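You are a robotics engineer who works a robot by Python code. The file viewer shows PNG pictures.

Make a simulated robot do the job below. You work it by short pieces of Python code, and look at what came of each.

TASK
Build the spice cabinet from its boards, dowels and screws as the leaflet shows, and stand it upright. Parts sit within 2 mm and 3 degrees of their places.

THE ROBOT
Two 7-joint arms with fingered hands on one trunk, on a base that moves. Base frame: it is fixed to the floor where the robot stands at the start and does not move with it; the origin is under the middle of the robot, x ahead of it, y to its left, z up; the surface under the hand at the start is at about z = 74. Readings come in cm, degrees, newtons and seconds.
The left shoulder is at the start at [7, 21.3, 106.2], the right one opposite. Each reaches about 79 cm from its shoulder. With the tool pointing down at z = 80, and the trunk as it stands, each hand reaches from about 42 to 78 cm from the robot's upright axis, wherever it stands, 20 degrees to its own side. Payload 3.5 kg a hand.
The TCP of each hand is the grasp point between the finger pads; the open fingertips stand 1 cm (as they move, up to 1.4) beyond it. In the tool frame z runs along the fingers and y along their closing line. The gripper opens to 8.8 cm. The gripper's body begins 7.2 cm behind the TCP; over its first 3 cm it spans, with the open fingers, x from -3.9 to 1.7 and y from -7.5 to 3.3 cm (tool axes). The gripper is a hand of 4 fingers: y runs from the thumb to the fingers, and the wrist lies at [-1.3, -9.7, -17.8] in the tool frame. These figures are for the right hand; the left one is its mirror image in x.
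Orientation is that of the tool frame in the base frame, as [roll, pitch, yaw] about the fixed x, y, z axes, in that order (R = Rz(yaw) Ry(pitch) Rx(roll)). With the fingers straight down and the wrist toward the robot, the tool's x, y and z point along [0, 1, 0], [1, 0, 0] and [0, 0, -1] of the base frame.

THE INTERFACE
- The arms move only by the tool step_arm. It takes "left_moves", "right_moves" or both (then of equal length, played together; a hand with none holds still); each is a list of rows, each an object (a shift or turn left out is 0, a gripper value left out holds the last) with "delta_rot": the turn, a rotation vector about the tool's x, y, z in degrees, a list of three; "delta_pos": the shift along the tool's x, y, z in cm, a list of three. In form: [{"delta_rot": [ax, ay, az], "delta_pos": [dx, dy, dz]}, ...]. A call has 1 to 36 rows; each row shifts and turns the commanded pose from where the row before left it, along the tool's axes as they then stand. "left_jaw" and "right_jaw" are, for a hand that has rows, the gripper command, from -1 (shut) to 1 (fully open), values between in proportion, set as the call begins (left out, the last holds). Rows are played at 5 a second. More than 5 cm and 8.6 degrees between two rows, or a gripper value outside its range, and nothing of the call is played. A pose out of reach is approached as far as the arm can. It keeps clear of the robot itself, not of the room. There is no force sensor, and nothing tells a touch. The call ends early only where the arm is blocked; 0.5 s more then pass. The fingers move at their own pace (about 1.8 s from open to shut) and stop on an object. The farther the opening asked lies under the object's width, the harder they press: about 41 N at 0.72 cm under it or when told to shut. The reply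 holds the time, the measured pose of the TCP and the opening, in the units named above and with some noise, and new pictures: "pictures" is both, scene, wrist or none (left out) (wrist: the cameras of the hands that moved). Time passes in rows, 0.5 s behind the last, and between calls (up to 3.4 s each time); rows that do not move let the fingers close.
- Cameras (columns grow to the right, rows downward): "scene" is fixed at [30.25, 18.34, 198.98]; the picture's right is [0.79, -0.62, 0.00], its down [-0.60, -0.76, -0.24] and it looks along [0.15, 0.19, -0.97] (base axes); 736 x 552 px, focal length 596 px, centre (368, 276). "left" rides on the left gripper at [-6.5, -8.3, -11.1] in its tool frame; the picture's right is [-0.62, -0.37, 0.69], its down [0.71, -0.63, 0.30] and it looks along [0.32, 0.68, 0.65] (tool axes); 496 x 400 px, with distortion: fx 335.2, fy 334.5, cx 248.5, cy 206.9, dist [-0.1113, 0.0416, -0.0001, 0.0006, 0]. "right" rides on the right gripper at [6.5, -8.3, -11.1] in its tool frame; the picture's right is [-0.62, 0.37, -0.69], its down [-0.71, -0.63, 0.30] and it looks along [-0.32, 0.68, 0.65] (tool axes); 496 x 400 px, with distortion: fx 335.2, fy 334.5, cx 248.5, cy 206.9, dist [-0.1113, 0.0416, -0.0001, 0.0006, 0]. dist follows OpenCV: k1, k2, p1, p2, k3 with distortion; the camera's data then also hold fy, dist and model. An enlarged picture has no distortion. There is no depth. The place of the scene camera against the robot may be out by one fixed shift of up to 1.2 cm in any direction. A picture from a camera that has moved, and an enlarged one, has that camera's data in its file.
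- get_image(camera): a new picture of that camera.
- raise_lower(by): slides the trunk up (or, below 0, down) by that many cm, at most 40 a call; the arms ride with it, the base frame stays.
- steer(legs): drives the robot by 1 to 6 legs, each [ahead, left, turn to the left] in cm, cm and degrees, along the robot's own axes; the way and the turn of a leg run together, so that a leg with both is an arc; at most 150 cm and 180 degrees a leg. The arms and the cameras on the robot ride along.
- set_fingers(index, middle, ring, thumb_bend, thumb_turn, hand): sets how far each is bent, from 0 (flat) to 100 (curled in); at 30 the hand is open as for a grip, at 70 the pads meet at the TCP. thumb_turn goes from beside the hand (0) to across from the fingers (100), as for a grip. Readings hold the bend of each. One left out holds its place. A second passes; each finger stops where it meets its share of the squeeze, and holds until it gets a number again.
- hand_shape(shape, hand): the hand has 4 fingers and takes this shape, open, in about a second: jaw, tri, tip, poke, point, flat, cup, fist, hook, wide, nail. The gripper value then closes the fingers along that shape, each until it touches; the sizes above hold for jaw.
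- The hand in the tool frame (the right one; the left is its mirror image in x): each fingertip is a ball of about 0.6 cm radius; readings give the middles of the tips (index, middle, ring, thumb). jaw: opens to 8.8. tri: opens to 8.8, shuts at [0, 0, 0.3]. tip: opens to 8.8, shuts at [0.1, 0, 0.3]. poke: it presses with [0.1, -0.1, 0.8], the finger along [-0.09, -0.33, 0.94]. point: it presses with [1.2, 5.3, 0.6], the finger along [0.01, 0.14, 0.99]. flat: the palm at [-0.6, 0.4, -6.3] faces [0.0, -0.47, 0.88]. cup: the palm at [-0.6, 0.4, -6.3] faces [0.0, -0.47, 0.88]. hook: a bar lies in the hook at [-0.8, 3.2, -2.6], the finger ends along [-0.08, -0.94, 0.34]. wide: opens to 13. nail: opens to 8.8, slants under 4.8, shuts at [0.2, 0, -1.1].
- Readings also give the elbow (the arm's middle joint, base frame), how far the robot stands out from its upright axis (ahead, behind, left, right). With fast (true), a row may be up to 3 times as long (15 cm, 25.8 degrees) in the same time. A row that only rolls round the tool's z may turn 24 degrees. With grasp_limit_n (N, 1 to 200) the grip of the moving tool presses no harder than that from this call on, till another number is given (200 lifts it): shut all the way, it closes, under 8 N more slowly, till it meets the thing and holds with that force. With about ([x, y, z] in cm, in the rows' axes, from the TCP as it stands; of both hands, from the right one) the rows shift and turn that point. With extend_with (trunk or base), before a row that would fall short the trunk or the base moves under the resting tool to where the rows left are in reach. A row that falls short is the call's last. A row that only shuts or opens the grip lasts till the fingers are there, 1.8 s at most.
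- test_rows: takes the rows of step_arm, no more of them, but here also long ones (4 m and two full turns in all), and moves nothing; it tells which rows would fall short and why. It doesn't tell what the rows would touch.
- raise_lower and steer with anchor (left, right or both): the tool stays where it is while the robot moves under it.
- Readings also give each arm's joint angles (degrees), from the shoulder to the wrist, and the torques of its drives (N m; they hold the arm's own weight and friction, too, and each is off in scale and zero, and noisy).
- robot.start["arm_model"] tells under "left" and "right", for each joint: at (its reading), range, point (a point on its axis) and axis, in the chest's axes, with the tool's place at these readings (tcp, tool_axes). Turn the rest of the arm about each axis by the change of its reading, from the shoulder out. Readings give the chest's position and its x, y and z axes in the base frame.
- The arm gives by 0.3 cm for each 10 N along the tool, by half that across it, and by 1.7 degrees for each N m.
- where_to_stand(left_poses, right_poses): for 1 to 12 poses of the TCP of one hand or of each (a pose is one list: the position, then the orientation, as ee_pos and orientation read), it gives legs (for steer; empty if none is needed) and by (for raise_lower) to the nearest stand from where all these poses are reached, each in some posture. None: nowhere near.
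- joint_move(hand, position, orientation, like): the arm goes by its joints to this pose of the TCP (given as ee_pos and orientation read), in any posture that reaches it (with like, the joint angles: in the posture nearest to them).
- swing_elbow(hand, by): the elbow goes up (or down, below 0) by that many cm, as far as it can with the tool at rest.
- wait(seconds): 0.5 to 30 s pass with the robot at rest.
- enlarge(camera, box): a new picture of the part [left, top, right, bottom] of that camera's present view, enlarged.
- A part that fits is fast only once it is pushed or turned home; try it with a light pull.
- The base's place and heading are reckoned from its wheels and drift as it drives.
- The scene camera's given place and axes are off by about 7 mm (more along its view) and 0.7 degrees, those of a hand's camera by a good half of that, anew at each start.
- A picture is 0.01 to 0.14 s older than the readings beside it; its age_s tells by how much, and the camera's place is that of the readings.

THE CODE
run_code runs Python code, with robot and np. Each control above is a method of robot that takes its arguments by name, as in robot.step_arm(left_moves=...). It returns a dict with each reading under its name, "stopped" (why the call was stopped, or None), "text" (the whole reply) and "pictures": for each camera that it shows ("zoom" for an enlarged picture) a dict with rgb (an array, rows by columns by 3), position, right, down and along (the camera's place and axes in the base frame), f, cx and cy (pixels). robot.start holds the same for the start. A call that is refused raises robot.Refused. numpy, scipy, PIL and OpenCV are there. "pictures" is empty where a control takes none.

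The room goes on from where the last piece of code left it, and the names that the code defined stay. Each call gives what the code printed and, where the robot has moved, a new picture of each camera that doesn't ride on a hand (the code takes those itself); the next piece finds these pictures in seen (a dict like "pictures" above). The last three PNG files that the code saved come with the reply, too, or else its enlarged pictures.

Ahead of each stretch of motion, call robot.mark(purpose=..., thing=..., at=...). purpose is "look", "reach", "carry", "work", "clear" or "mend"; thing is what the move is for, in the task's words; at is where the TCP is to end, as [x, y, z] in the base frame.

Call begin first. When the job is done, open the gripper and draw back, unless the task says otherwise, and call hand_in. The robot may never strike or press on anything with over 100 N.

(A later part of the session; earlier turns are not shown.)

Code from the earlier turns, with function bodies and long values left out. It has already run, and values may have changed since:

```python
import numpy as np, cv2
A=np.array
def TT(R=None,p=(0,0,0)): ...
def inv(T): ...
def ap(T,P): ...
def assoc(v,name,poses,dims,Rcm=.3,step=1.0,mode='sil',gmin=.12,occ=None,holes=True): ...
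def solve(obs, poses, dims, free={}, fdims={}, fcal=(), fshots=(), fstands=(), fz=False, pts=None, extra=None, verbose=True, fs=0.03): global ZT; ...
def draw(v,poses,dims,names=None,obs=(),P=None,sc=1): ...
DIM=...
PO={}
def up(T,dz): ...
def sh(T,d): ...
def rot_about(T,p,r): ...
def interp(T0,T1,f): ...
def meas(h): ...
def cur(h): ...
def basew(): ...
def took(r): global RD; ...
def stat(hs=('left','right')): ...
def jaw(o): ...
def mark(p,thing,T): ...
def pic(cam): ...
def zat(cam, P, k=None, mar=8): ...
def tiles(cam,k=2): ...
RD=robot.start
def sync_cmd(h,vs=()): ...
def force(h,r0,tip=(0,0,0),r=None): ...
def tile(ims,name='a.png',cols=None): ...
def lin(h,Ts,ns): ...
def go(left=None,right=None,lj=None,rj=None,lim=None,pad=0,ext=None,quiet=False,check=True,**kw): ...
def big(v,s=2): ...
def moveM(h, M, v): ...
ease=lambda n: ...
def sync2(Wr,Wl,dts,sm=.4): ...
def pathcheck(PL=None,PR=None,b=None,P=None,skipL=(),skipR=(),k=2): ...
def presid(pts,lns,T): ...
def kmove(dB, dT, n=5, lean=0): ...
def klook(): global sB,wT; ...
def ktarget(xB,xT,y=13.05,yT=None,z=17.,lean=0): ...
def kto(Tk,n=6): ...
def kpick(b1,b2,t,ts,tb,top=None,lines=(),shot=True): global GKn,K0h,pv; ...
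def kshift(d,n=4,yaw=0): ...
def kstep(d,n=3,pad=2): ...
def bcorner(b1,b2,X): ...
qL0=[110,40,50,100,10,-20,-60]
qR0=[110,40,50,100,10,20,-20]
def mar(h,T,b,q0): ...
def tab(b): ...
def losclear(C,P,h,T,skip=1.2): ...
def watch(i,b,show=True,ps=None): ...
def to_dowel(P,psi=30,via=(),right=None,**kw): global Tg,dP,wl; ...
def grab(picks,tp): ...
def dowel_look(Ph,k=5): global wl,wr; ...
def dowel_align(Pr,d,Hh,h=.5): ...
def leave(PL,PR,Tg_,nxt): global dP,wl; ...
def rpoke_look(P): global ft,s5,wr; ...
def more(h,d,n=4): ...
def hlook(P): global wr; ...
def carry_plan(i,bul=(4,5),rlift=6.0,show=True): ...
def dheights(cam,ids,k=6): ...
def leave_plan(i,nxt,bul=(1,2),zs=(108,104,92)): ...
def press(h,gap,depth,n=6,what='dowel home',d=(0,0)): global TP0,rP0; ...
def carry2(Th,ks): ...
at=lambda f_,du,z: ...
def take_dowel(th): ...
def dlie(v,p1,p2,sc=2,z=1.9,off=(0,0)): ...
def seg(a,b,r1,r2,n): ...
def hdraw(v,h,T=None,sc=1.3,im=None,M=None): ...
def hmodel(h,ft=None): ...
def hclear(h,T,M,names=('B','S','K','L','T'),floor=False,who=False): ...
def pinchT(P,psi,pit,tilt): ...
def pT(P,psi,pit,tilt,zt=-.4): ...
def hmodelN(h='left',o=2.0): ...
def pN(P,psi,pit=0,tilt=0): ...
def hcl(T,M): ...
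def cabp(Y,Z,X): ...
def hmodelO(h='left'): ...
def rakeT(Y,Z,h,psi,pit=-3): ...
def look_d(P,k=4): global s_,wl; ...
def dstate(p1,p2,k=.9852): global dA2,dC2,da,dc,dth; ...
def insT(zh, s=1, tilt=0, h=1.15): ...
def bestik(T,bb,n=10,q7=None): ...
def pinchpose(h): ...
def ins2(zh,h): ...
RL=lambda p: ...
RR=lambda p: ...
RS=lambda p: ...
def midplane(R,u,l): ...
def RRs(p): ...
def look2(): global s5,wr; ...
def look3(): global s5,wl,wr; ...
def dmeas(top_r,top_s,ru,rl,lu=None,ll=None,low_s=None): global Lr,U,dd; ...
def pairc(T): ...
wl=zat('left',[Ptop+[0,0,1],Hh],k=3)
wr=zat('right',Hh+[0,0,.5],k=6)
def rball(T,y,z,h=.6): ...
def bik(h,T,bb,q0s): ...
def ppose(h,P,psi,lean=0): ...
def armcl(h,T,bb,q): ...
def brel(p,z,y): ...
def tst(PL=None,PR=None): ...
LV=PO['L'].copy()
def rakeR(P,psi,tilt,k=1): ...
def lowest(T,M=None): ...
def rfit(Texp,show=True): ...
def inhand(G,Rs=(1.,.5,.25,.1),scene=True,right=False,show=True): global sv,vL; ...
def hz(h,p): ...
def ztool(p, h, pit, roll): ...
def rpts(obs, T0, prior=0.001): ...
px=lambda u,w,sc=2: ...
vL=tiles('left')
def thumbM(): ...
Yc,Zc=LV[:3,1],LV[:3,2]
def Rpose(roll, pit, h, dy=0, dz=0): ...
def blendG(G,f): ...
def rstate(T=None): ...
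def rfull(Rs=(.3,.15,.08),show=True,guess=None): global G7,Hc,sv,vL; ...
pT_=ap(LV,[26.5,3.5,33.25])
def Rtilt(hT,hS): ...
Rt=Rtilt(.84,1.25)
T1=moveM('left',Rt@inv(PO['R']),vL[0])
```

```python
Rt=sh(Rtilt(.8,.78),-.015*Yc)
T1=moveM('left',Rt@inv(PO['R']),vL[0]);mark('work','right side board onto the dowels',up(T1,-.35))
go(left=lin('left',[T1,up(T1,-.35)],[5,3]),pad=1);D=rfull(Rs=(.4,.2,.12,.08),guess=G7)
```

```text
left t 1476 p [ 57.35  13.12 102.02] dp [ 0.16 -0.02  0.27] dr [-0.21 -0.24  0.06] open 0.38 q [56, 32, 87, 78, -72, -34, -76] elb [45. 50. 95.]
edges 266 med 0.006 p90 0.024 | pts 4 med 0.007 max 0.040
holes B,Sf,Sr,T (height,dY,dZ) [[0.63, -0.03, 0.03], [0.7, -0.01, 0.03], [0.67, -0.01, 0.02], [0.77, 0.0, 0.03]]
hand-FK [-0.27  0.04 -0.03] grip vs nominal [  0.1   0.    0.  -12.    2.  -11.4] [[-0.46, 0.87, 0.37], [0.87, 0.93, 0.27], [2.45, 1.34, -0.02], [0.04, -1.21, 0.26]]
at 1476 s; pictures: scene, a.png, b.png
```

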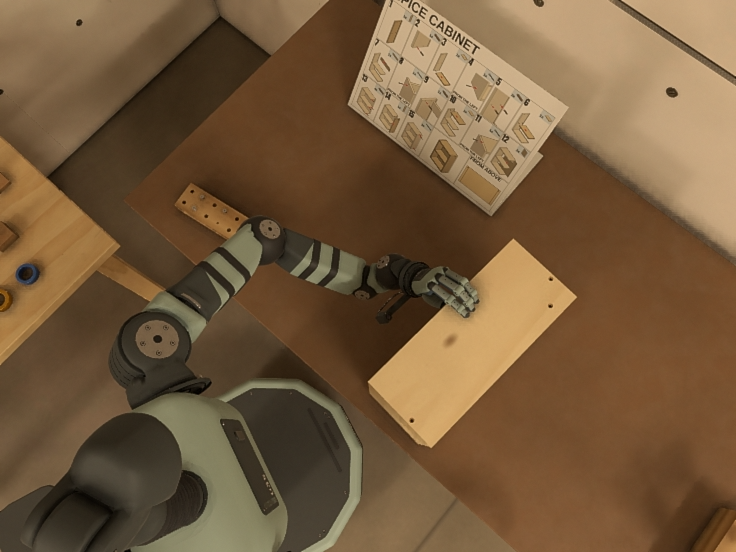

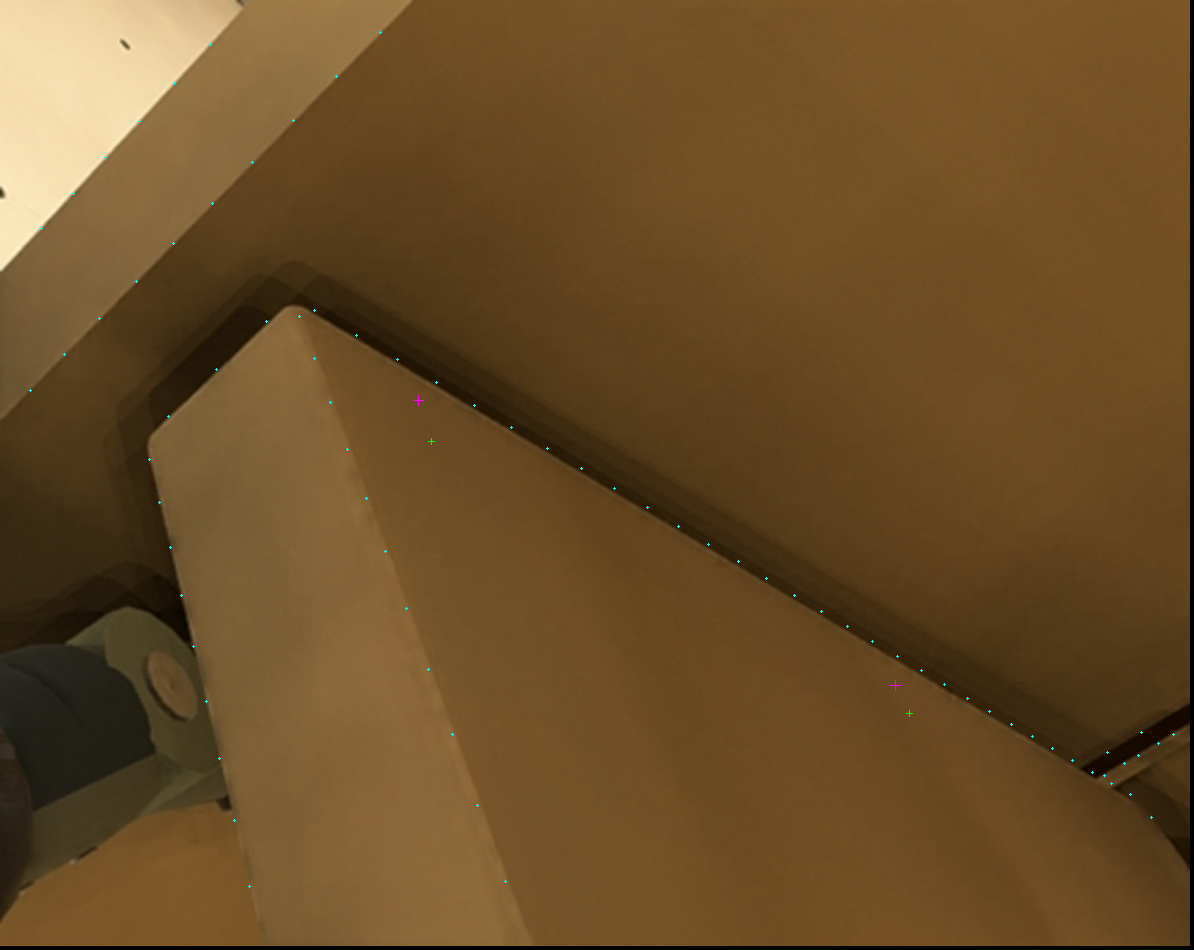

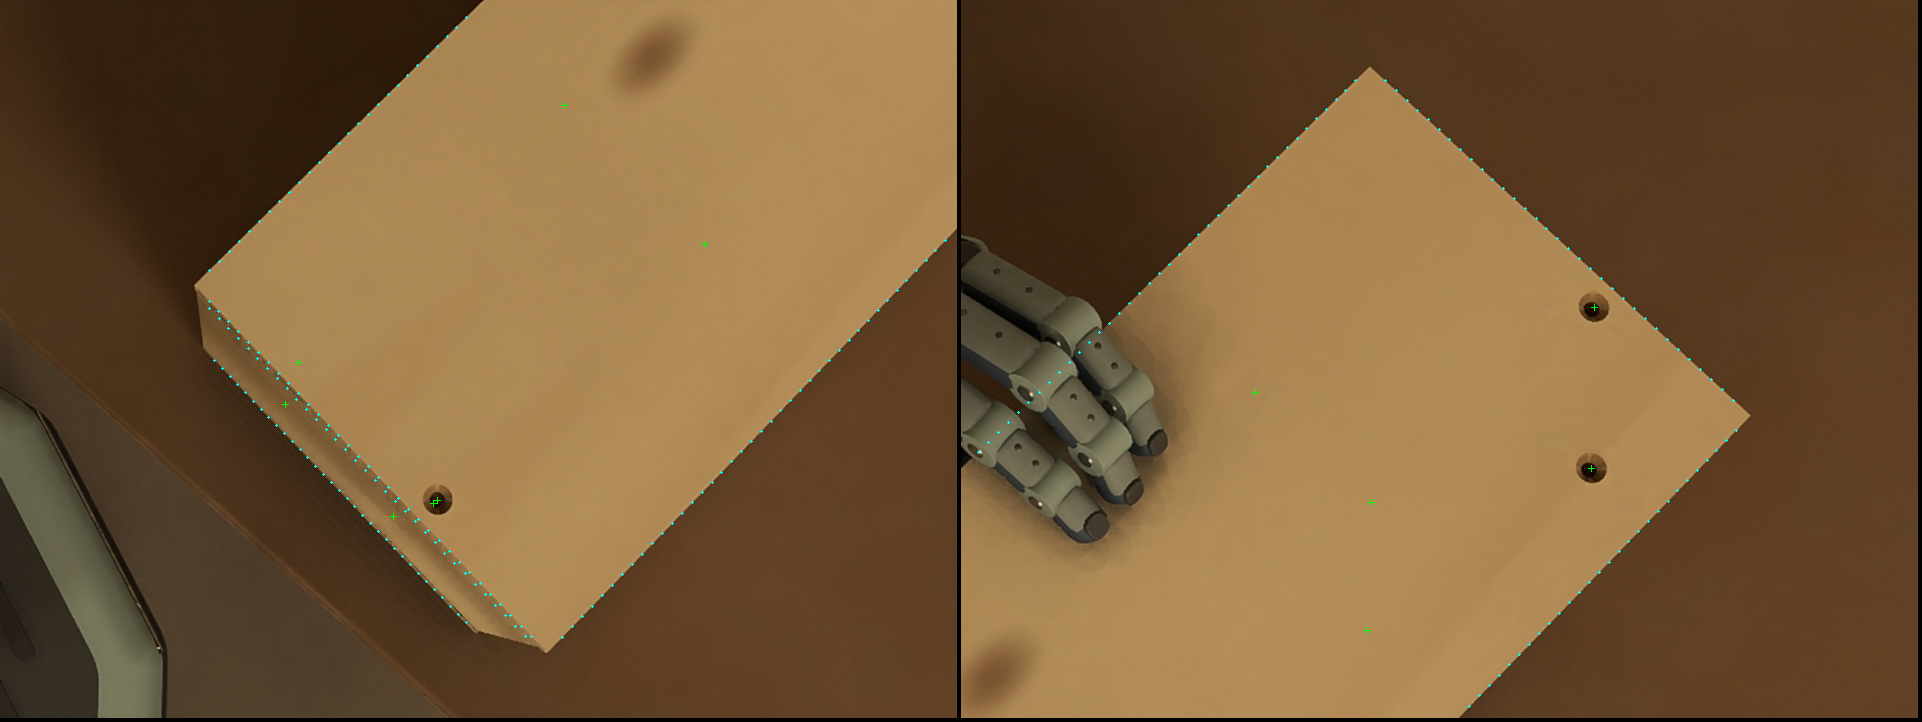

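```python
FTP={'right':[[0.1,0.04,0.31],[-0.77,-0.35,-3.94],[-2.12,-0.62,-4.63],[0.5,-0.27,-3.41]]};FTP['left']=(A(FTP['right'])*[-1,1,1]).tolist()
MP={h:hmodel(h,FTP[h]) for h in FTP};tipR=A([.12,.05,.3]);tipP=A([-.15,.03,.27])
def pair2(Tl,Tr,Ml=None,Mr=None):
    Ml=MP['left'] if Ml is None else Ml;Mr=MP['right'] if Mr is None else Mr
    return float((np.linalg.norm(ap(Tl,Ml[:,:3])[:,None]-ap(Tr,Mr[:,:3])[None],axis=2)-Ml[:,3][:,None]-Mr[:,3][None]).min())
def presspair(Z,bb,top=3):
    out=[];L_={};R_p={}
    for dz in(-2,0,2):
        for ps in(-20,-40,-60,-80,-100):
            T=ppose('left',ap(LV,[29.2,1.6,Z+dz]),ps);L_[dz,ps]=(T,bik('left',T,bb,[qL0])[0])
        for ps in(10,30,50,70,90):
            T=ppose('right',ap(LV,[29.2,8.6,Z-dz]),ps);R_p[dz,ps]=(T,bik('right',T,bb,[qR0])[0])
    for (dz,pl),(Tl,ml) in L_.items():
        for (dz2,pr),(Tr,mr) in R_p.items():
            if dz2==dz:
                c=pair2(Tl,Tr)
                if c>1.2: out.append((min(ml,mr,35)+.1*(ml+mr),dz,pl,pr,ml,mr,round(c,1),Tl,Tr))
    out.sort(key=lambda x:-x[0])
    for o in out[:top]: print(Z,bb,o[1:7])
    return out
bb=basew().round(1).tolist();PB=presspair(4.5,bb,5);PT=presspair(29.5,bb,5);_=presspair(29.5,[13,22,-10,110])
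```

```text
4.5 [5.7, 27.3, -20.3, 109.9] (2, -100, 90, 25, 39, 2.8)
4.5 [5.7, 27.3, -20.3, 109.9] (2, -100, 70, 25, 27, 3.2)
4.5 [5.7, 27.3, -20.3, 109.9] (0, -100, 90, 21, 44, 1.9)
4.5 [5.7, 27.3, -20.3, 109.9] (0, -100, 70, 21, 31, 1.8)
4.5 [5.7, 27.3, -20.3, 109.9] (0, -100, 50, 21, 19, 2.1)
29.5 [5.7, 27.3, -20.3, 109.9] (2, -60, 10, 52, 45, 3.8)
29.5 [5.7, 27.3, -20.3, 109.9] (2, -60, 30, 52, 45, 3.6)
29.5 [5.7, 27.3, -20.3, 109.9] (2, -80, 10, 52, 45, 3.3)
29.5 [5.7, 27.3, -20.3, 109.9] (2, -80, 30, 52, 45, 3.1)
29.5 [5.7, 27.3, -20.3, 109.9] (0, -80, 10, 52, 42, 2.8)
29.5 [13, 22, -10, 110] (-2, -80, 50, 51, 50, 4.0)
29.5 [13, 22, -10, 110] (-2, -80, 70, 51, 50, 3.5)
29.5 [13, 22, -10, 110] (0, -80, 50, 51, 50, 1.9)
at 1476 s; pictures: none, as the robot has not moved
```

```python
sync_cmd('right')
def ptar(h,Y,Z,ps,hh): return ppose(h,ap(LV,[28+.6+hh,Y,Z]),ps)
TLb=lambda hh:ptar('left',1.6,6.5,-95,hh);TRb=lambda hh:ptar('right',8.6,2.8,80,hh)
T0l=cur('left');T0r=cur('right')
Wl1=[up(T0l,.2),sh(T0l,-2.5*Yc+[0,0,.3]),sh(T0l,-8*Yc+[0,0,.6])]
TRm=TT(interp(T0r,TRb(4),.45)[:3,:3],[42,-14,99])
PL=A(lin('left',Wl1,[3,3,4]));PR=A([interp(T0r,TRm,f) for f in ease(10)])
pathcheck(PL,PR,k=3,skipL=('R','S'));assert tst(PL,PR)
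mark('clear','right side board',Wl1[-1])
go(left=PL,right=PR,lj=jaw(3.6))
took(robot.hand_shape(shape='poke',hand='left'));took(robot.hand_shape(shape='poke',hand='right'))
print(RD['left_fingertips'],RD['right_fingertips'],RD['left_opening'],RD['right_opening'])
T0l=cur('left');T0r=cur('right')
Wl=[TT(interp(T0l,TLb(3),.3)[:3,:3],[55,22,106]),TT(interp(T0l,TLb(3),.75)[:3,:3],[49,19,108.5]),TLb(2.2),TLb(1.3)]
Wr=[TT(interp(T0r,TRb(3),.4)[:3,:3],[42,-6,106]),TT(interp(T0r,TRb(3),.85)[:3,:3],[41.5,4,107.5]),TRb(2.2),TRb(1.3)]
PR,PL=sync2(Wr,Wl,[1.,1.2,.8,.4]);print(len(PL));pathcheck(PL,PR,k=2);print([round(pair2(a,b_),1) for a,b_ in zip(PL[::2],PR[::2])]);tst(PL,PR)
```

```text
margin L [26, 26, 25, 23]
margin R [20, 20, 27, 32]
world L [8, 9, 9, 9]
world R [10, 14, 16, 15]
pair [35, 35, 32, 33]
every row is in reach
left t 1478 p [ 57.9   21.1  102.43] dp [ 0.04 -0.02  0.08] dr [0.11 0.14 0.22] open 3.65 q [49, 45, 97, 85, -70, -40, -73] elb [43. 56. 95.]
right t 1478 p [ 41.98 -13.95  99.04] dp [-0.02  0.05  0.04] dr [-0.27 -0.27 -0.04] open 1.34 q [140, 75, 51, 114, 44, -16, -76] elb [  3. -24. 116.]
[[-0.19, 0.08, 0.28], [0.72, -0.3, -4.03], [2.11, -0.58, -4.58], [-0.5, -0.37, -3.46]] [[0.18, 0.06, 0.26], [-0.77, -0.27, -3.92], [-2.12, -0.61, -4.61], [0.61, -0.29, -3.19]] 0.0 0.01
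19
margin L [23, 28, 35, 33, 27, 24, 23, 22, 23, 22]
margin R [32, 33, 33, 36, 37, 38, 37, 36, 35, 34]
world L [4, 5, 5, 6, 5, 5, 5, 3, 2, 2]
world R [14, 11, 8, 6, 4, 5, 3, 1, 0, -1]
pair [32, 30, 26, 21, 15, 9, 4, 0, -1, -1]
[34.5, 31.7, 28.6, 24.7, 20.1, 15.0, 10.0, 5.4, 3.2, 3.2]
every row is in reach
at 1481 s; pictures: scene
```

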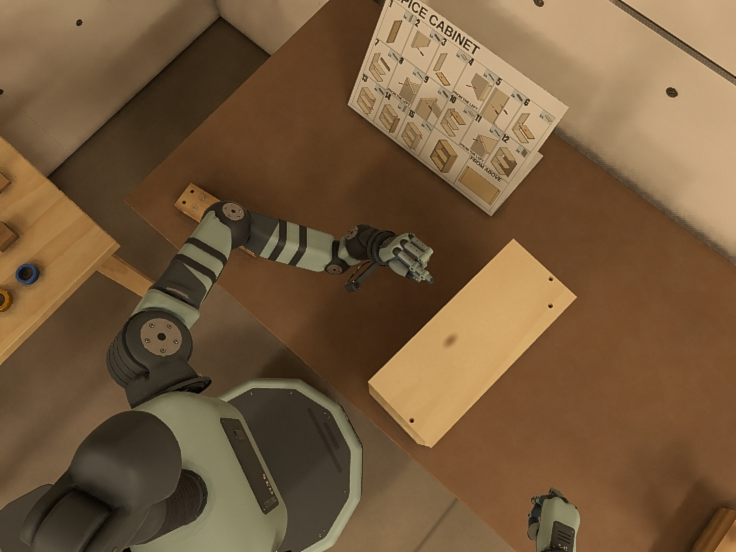

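```python
mark('reach','right side board (bottom end)',TLb(.7))
go(left=PL,right=PR,pad=1)
rB0=RD;TL0=cur('left');TR0=cur('right')
def ballh(h): return ap(inv(LV)@meas(h),RD[h+'_fingertips'][0])
def both(d,n=5,dl=(0,0,0),dr=(0,0,0),fl=1,fr=1):
    go(left=lin('left',[sh(cur('left'),A(dl)+[0,0,-d*fl])],[n]),right=lin('right',[sh(cur('right'),A(dr)+[0,0,-d*fr])],[n]),pad=1,quiet=True)
    for h in('left','right'): print(h,'F',force(h,rB0),'lag',(meas(h)[:3,3]-cur(h)[:3,3]).round(2),'ball',ballh(h).round(2),RD[h+'_fingertips'][0])
print(ballh('left').round(2),ballh('right').round(2))
mark('work','press the right side home',up(TL0,-3))
both(2.6,7)
def gaplook():
    global wl,wr
    wl=zat('left',ap(LV,[[26.5,0,.75]]),k=4);wr=zat('right',ap(LV,[[26.5,14,.75]]),k=4)
    tile([big(pic('left'),2),big(pic('right'),2)],'a.png')
gaplook()
```

```text
left t 1486 p [ 45.26  15.85 103.99] dp [ 0.35 -0.02 -0.12] dr [-0.17 -0.14 -0.02] open 0.0 q [115, 53, 84, 122, 34, -21, -73] elb [ 44.  59. 118.]
right t 1486 p [ 40.65   9.05 104.03] dp [ 0.08  0.11 -0.11] dr [ 0.16  0.02 -0.07] open 0.01 q [126, 48, 64, 111, 20, -50, -88] elb [ 15. -21. 122.]
[29.79  1.64  6.81] [29.91  8.62  2.77]
left F [  0.4  -2.2 -23. ] lag [ 0.05 -0.02  1.16] ball [28.47  1.67  6.51] [-0.19, 0.08, 0.28]
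right F [ -0.6   0.1 -24.3] lag [-0.19  0.07  1.15] ball [28.57  8.67  2.51] [0.22, -0.04, 0.15]
at 1488 s; pictures: scene, a.png
```

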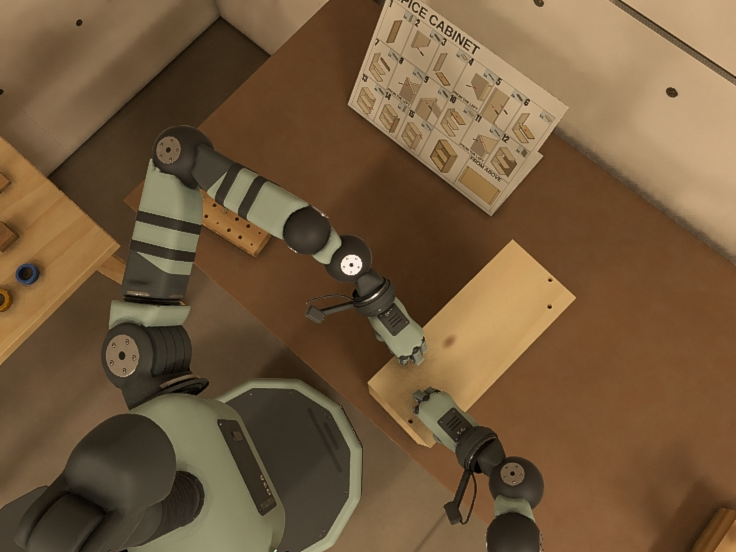

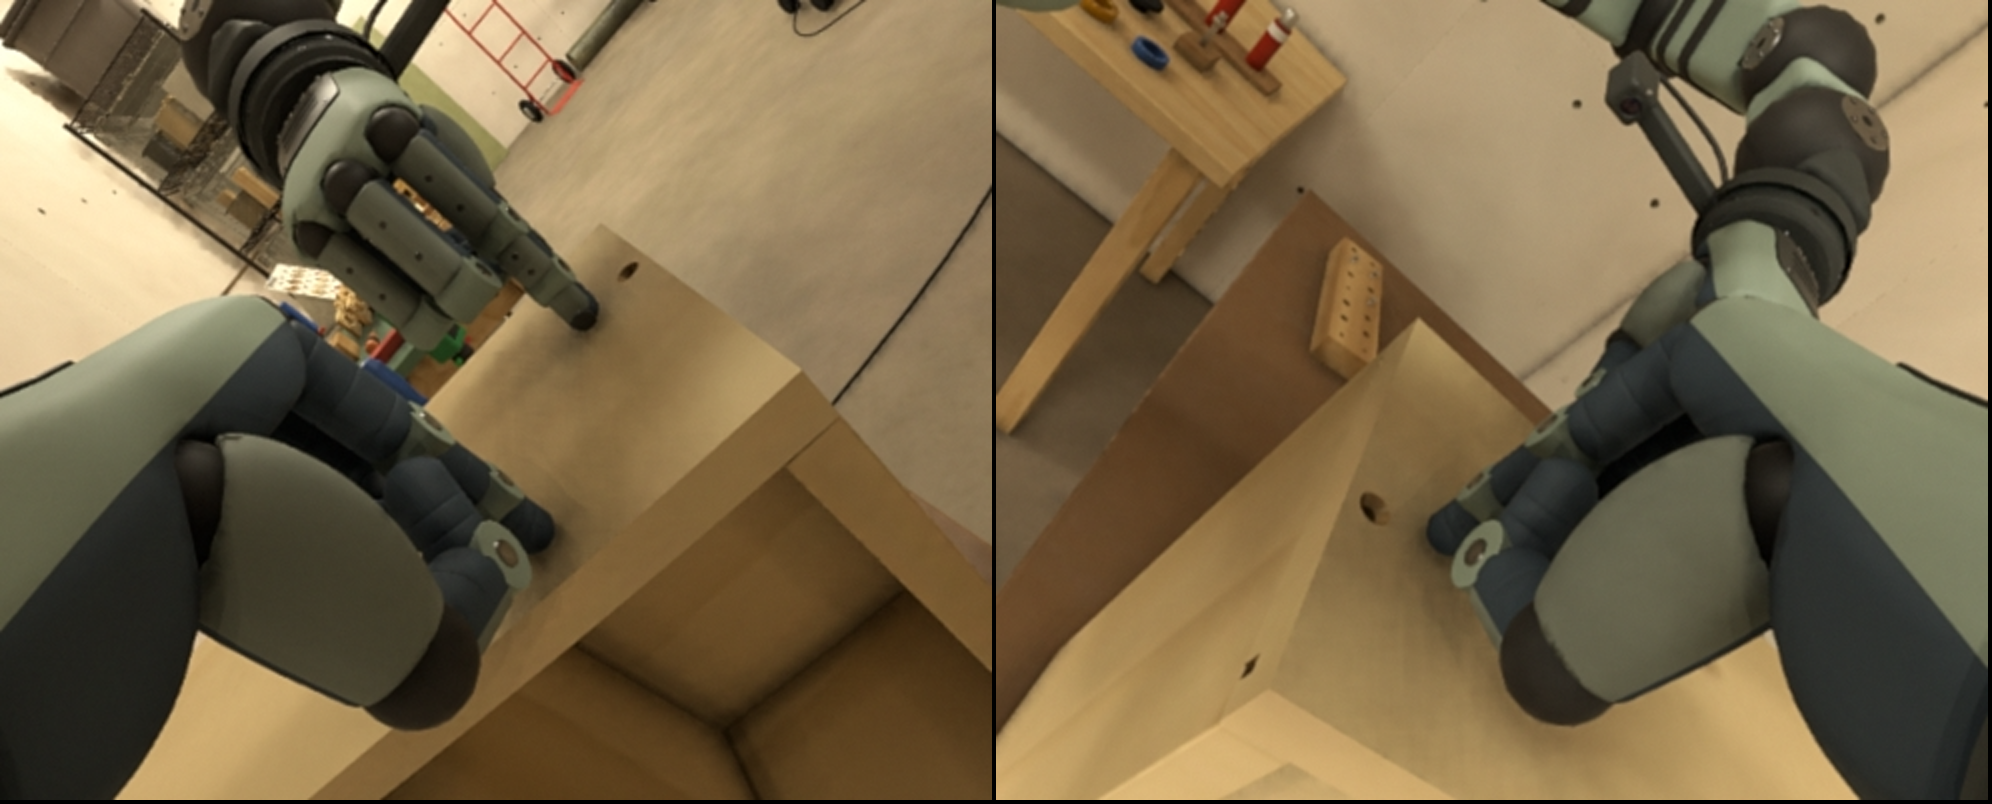

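```python
both(.75,4)
wl=zat('left',ap(LV,[[26.5,0,.75]]),k=5);wr=zat('right',ap(LV,[[26.5,13,0]]),k=5)
tile([big(wl,2),big(wr,2)],'a.png')
PO['R']=LV.copy();vL=tiles('left');vR=tiles('right')
sv=[zat('scene',ap(LV,[[28,0,z],[28,14,z],[28,0,z+9],[28,14,z+9]]),mar=12) for z in(0,25)]
PO['R']=rot_about(up(LV,.03),ap(LV,[26.5,3.5,.75]),np.degrees(.5/32.5)*Yc*np.sign(np.cross(Yc,Zc)[2]))
for Rc in(.4,.2,.1):
    ob=sum([assoc(v,'R',PO,DIM,Rc,mode='sil',step=.6) for v in sv],[]);solve(ob,PO,DIM,{'R':[2,3,4]},fs=max(Rc/5,.02),verbose=Rc<.15)
rstate();tile([draw(x,PO,DIM,['R','B','L'],sc=1.3) for x in sv],'b.png')
```

```text
left F [ -0.5  -3.1 -34.3] lag [-0.   -0.07  1.9 ] ball [28.51  1.64  6.46] [-0.21, 0.02, 0.2]
right F [  0.    2.1 -39. ] lag [-0.16  0.13  1.83] ball [28.43  8.7   2.59] [0.16, -0.14, 0.18]
edges 110 med 0.018 p90 0.060 | pts 3 med 0.025 max 0.077
holes B,Sf,Sr,T (height,dY,dZ) [[-0.73, -0.01, 0.02], [-0.2, -0.01, 0.01], [-0.26, -0.01, 0.01], [0.42, -0.0, 0.0]]
at 1489 s; pictures: scene, a.png, b.png
```

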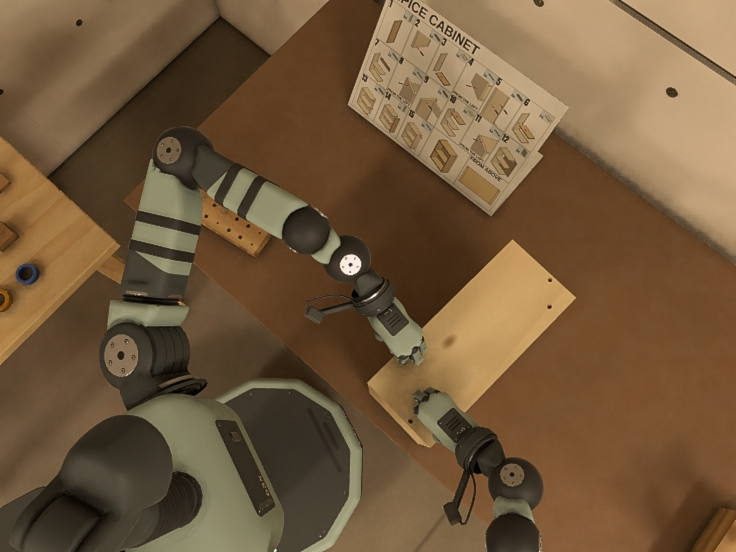

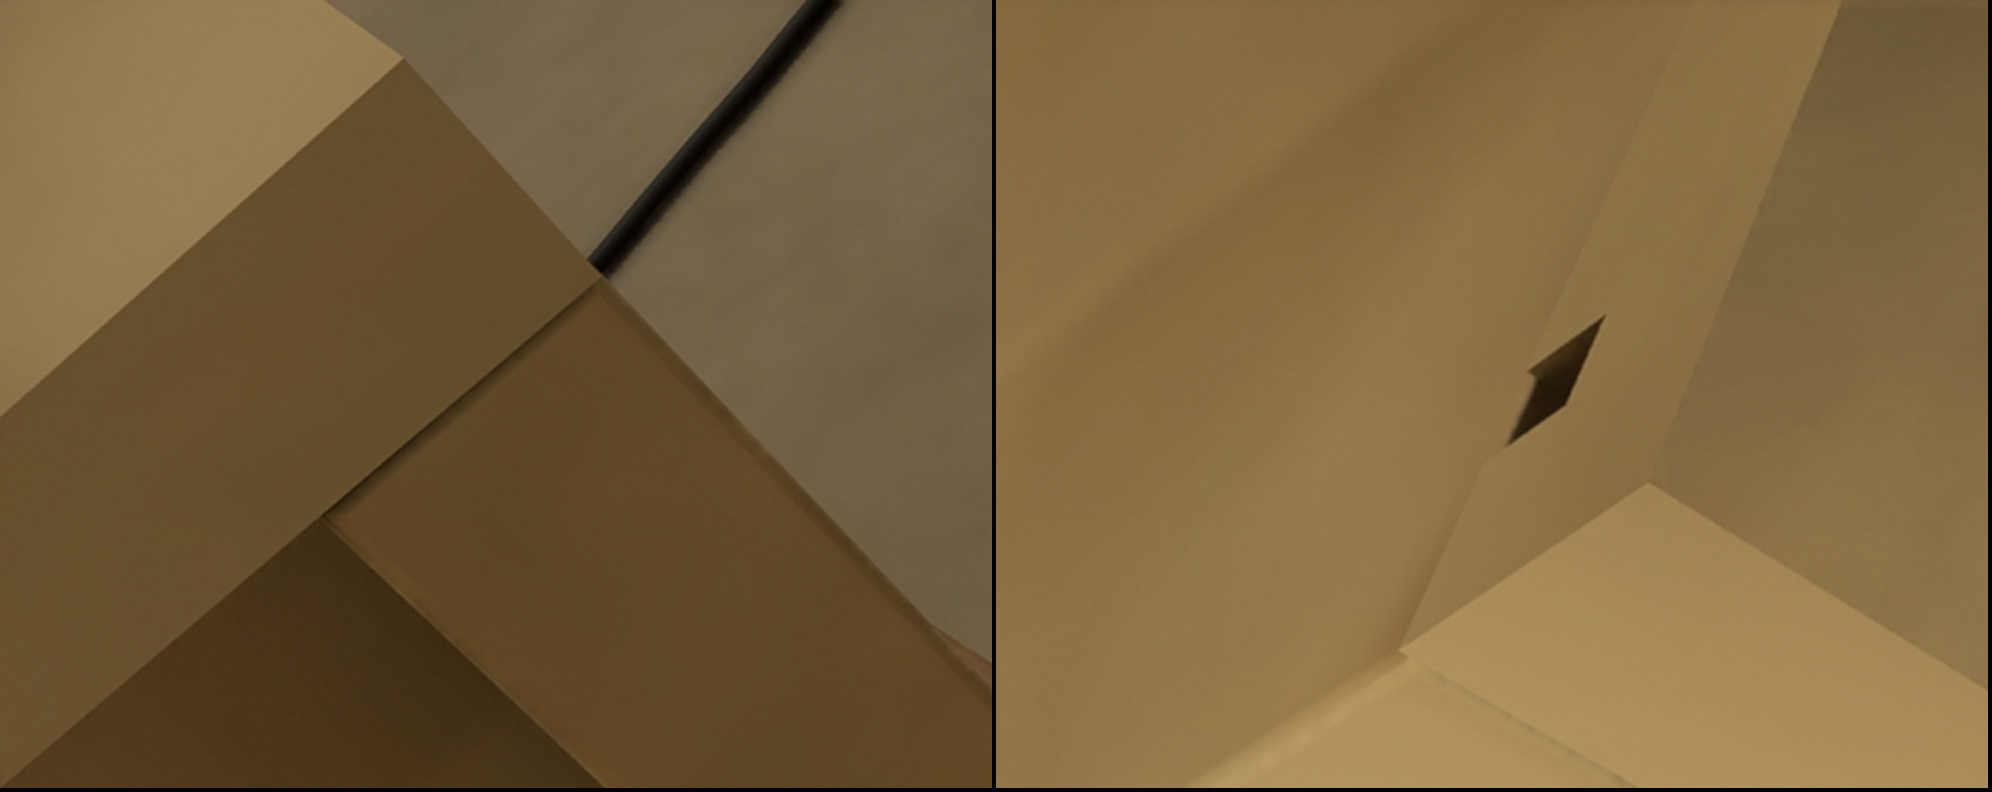

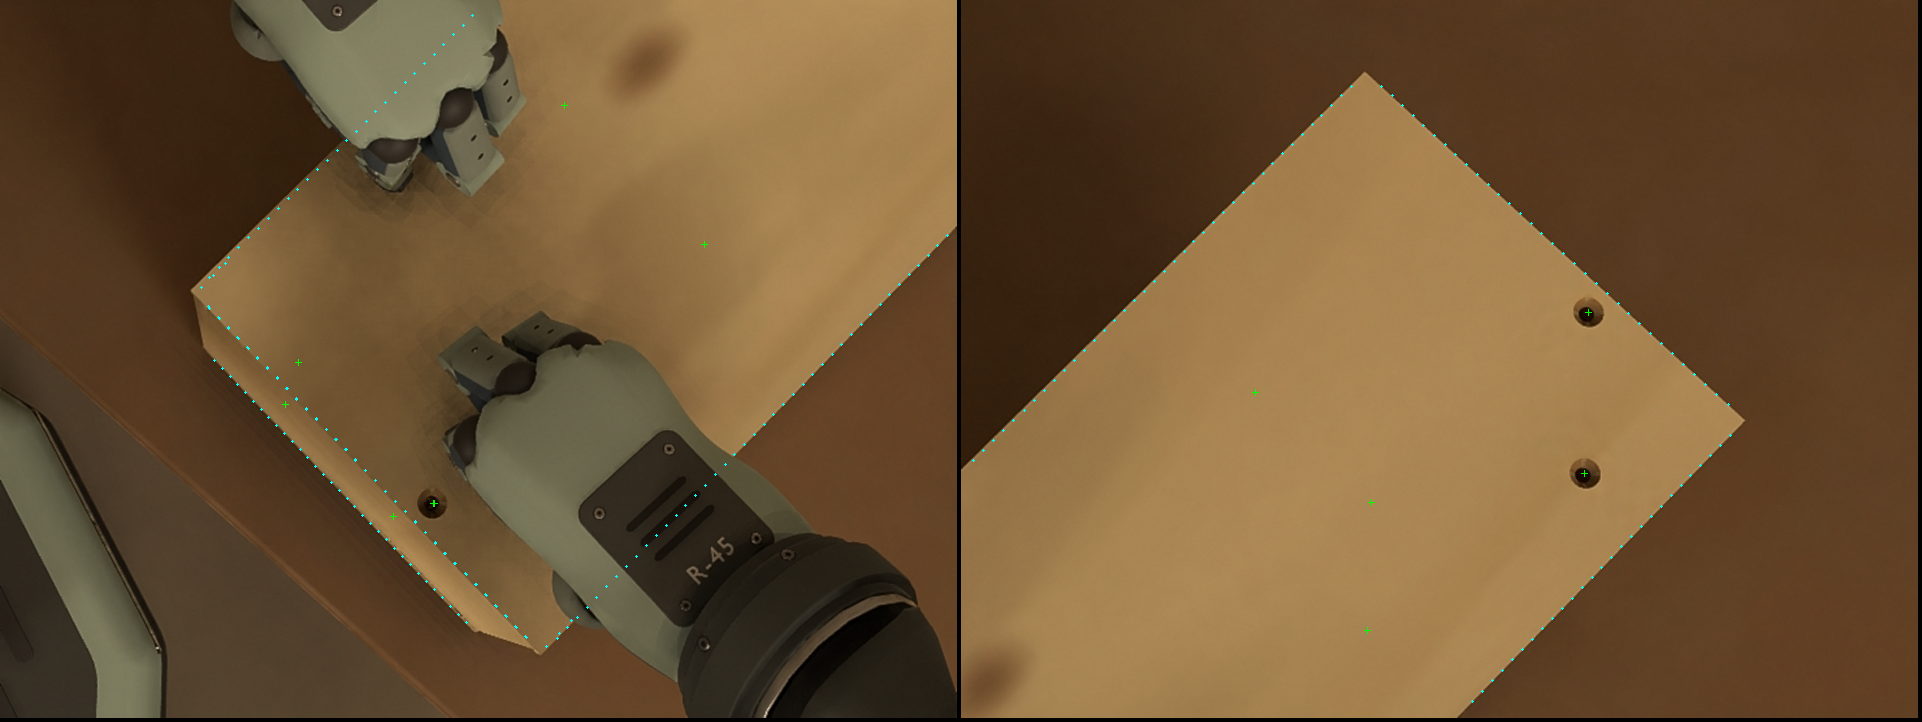

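```python
print(RD['time_s']);stat();assert RD['time_s']<1490
PO['R']=rot_about(up(LV,.0),ap(LV,[26.5,3.5,.75]),np.degrees(.5/32.5)*Yc*np.sign(np.cross(Yc,Zc)[2]))
TLt=lambda hh:ptar('left',1.6,31.3,-72,hh);TRt=lambda hh:ptar('right',8.4,27.3,28,hh)
Wl=[TLb(1.6),interp(TLb(3),TLt(3),.5),TLt(2.2),TLt(1.1)];Wr=[TRb(1.6),interp(TRb(3),TRt(3),.5),TRt(2.2),TRt(1.1)]
PR,PL=sync2(Wr,Wl,[.8,1.0,.9,.4]);print(len(PL));pathcheck(PL,PR,k=2,skipL=('R',),skipR=('R',))
pc=[round(pair2(a,b_),1) for a,b_ in zip(PL,PR)];print(pc)
print([round(float(ap(inv(LV)@T,tipP)[0]-28.6),1) for T in PL])
assert tst(PL,PR) and min(pc)>1.2
mark('reach','right side board (top end)',TLt(.5))
go(left=PL,right=PR,pad=1)
rB0=RD;print(ballh('left').round(2),ballh('right').round(2))
mark('work','press the right side home',up(cur('left'),-3))
both(2.7,7)
wl=zat('left',ap(LV,[[26.5,0,33.25]]),k=5);tile([big(pic('left'),2),big(pic('right'),2)],'a.png');tile([big(wl,2)],'b.png')
```

```text
1489.2
left t 1489 p [ 44.91  15.8  102.66] dp [-0.   -0.07  1.9 ] dr [-1.89 -1.04 -0.1 ] open 0.0 q [111, 54, 84, 123, 32, -18, -77] elb [ 45.  59. 117.]
right t 1489 p [ 40.41   9.07 102.62] dp [-0.16  0.13  1.83] dr [ 0.55 -1.45  0.18] open 0.01 q [124, 48, 62, 112, 18, -48, -91] elb [ 16. -21. 121.]
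18
margin L [21, 21, 23, 30, 39, 49, 53, 54, 55, 55]
margin R [33, 33, 35, 39, 45, 51, 53, 47, 46, 46]
world L [5, 5, 6, 5, 4, 5, 6, 4, 3, 3]
world R [-1, -1, 1, 2, 2, 2, 2, 2, 1, 1]
pair [-1, -1, -1, -1, -2, -2, -1, -1, -1, -1]
[3.2, 3.2, 3.2, 3.2, 3.2, 3.2, 3.1, 3.1, 3.0, 3.0, 3.0, 3.0, 3.0, 3.1, 3.1, 3.2, 3.2, 3.2]
[-1.8, -1.2, -0.3, 0.6, 1.3, 1.8, 2.1, 2.4, 2.6, 2.8, 2.9, 2.7, 2.5, 2.4, 2.1, 1.6, 1.3, 1.1]
every row is in reach
left t 1493 p [ 69.67  13.66 103.88] dp [ 0.1  -0.2  -0.03] dr [-0.08 -0.29 -0.22] open 0.0 q [111, 35, 76, 71, 33, -29, -82] elb [ 48.  50. 119.]
right t 1493 p [ 64.87   7.18 103.77] dp [ 0.04  0.13 -0.17] dr [0.1  0.11 0.15] open 0.01 q [118, 23, 65, 80, 22, -15, -61] elb [ 26. -13. 122.]
[29.73  1.78 31.36] [29.59  8.18 27.31]
left F [ -1.4  -4.3 -22. ] lag [0.1  0.08 1.4 ] ball [28.4   1.65 31.33] [-0.26, 0.12, 0.31]
right F [ -8.5  -0.4 -18. ] lag [-0.07  0.17  1.53] ball [28.62  8.04 27.29] [0.24, 0.23, 0.29]
at 1495 s; pictures: scene, a.png, b.png
```

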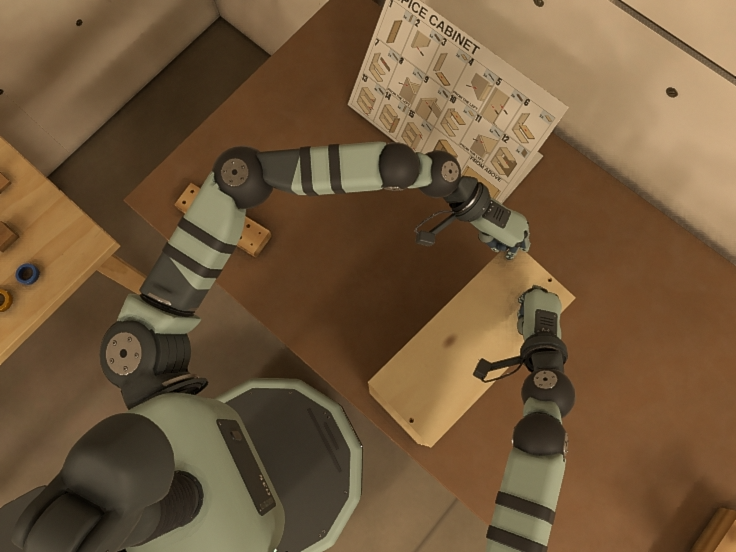

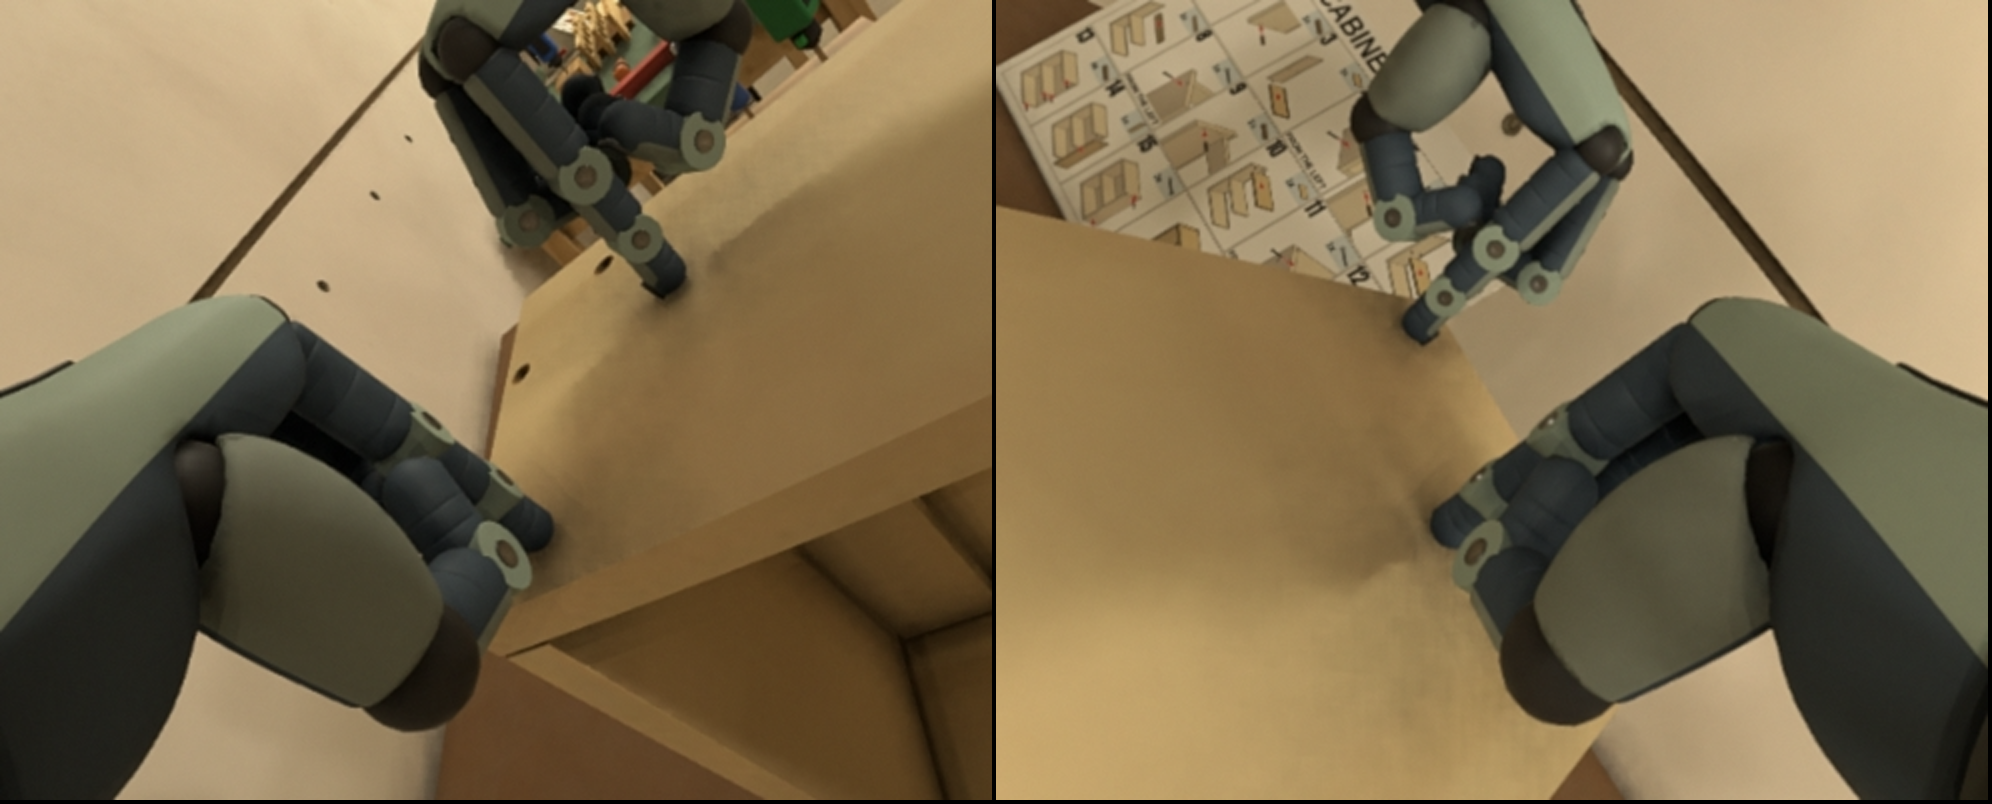

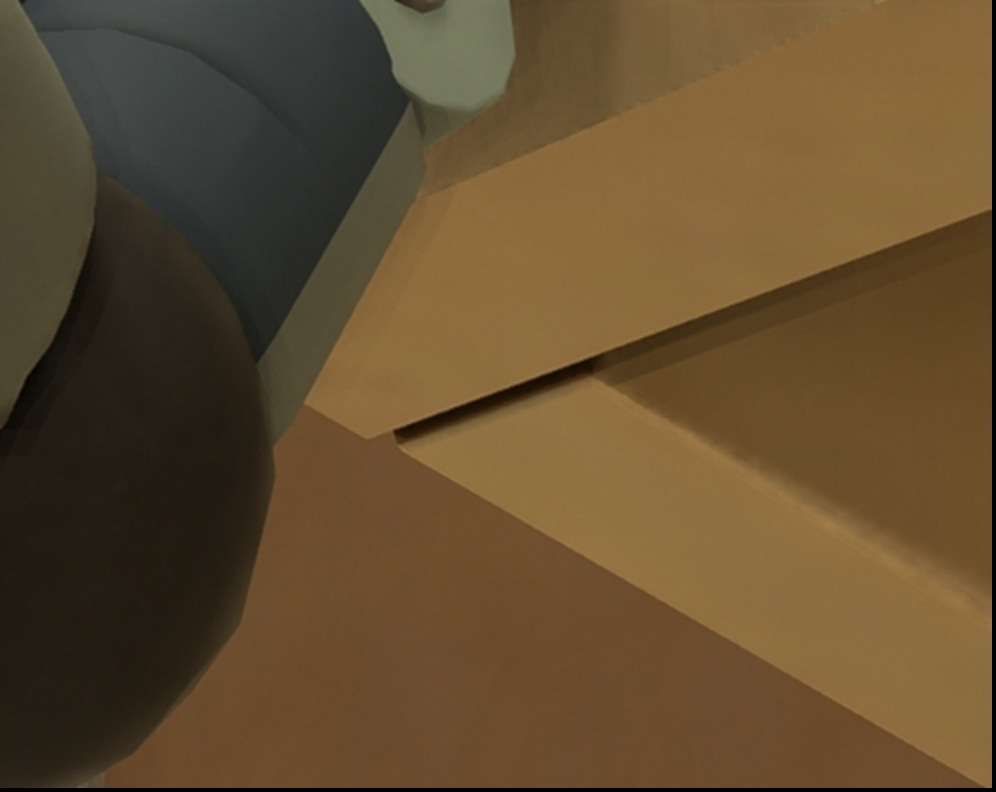

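```python
both(1.35,5,dr=(.15,0,0))
wl=zat('left',ap(LV,[[26.5,0,33.25]]),k=5);tile([big(wl,2)],'b.png')
```

```text
left F [ -5.3  -5.1 -34.2] lag [0.03 0.13 2.67] ball [28.32  1.61 31.26] [-0.26, 0.12, 0.31]
right F [-21.   -2.4 -31.7] lag [-0.06  0.2   2.77] ball [28.45  8.2  27.17] [0.23, -0.11, 0.22]
at 1497 s; pictures: scene, b.png
```

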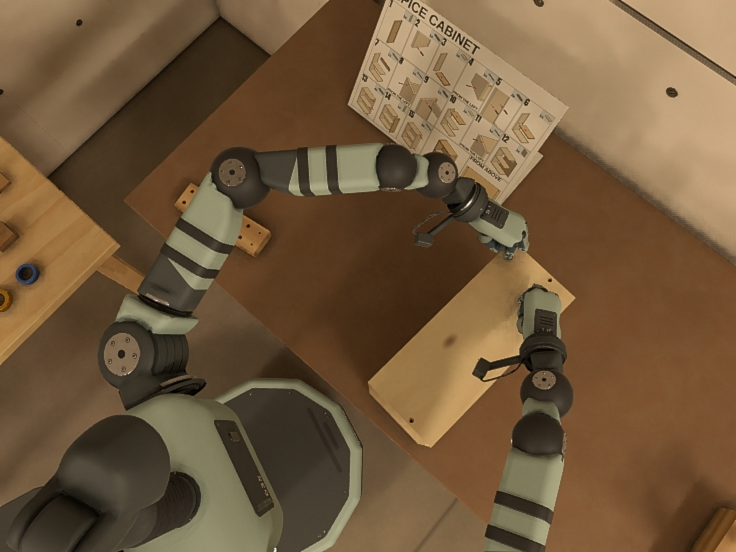

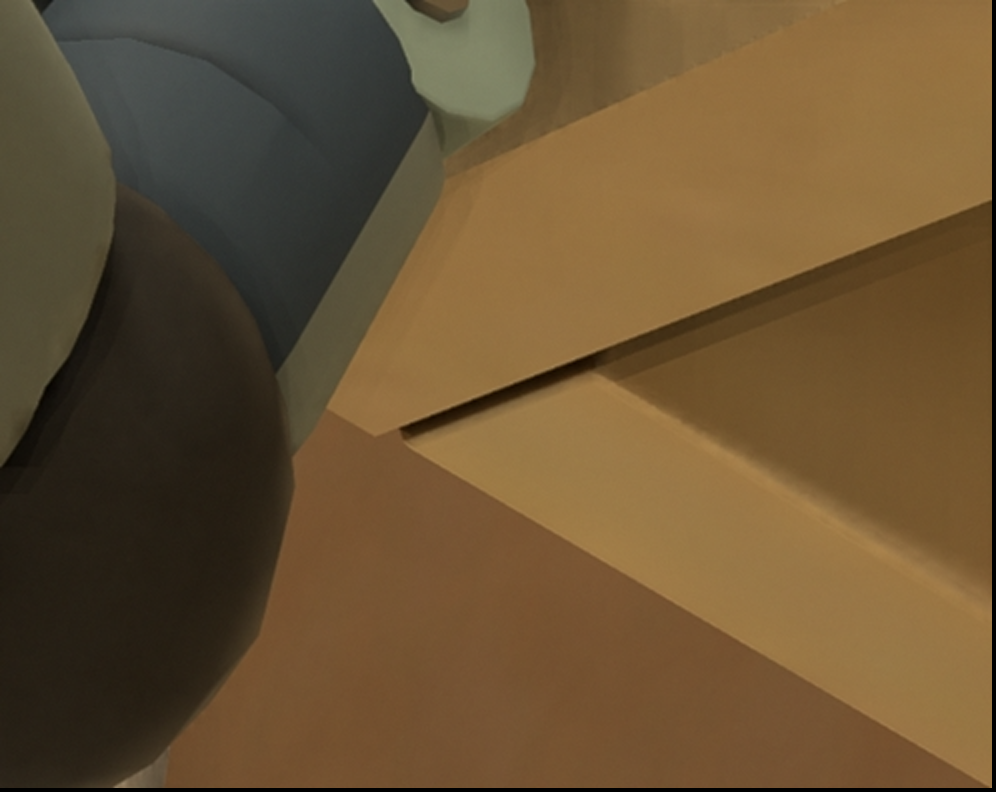

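```python
both(.7,4,dl=(.05,.05,0),dr=(.25,0,0))
wl=zat('left',ap(LV,[[26.5,0,33.25]]),k=5);tile([big(wl,2)],'b.png')
```

```text
left F [ -5.4  -6.6 -40.6] lag [-0.06  0.17  3.4 ] ball [28.4   1.54 31.29] [-0.2, 0.18, 0.28]
right F [-15.5  -2.7 -37.3] lag [-0.34  0.19  3.45] ball [28.52  8.22 27.23] [0.19, -0.02, 0.15]
at 1498 s; pictures: scene, b.png
```

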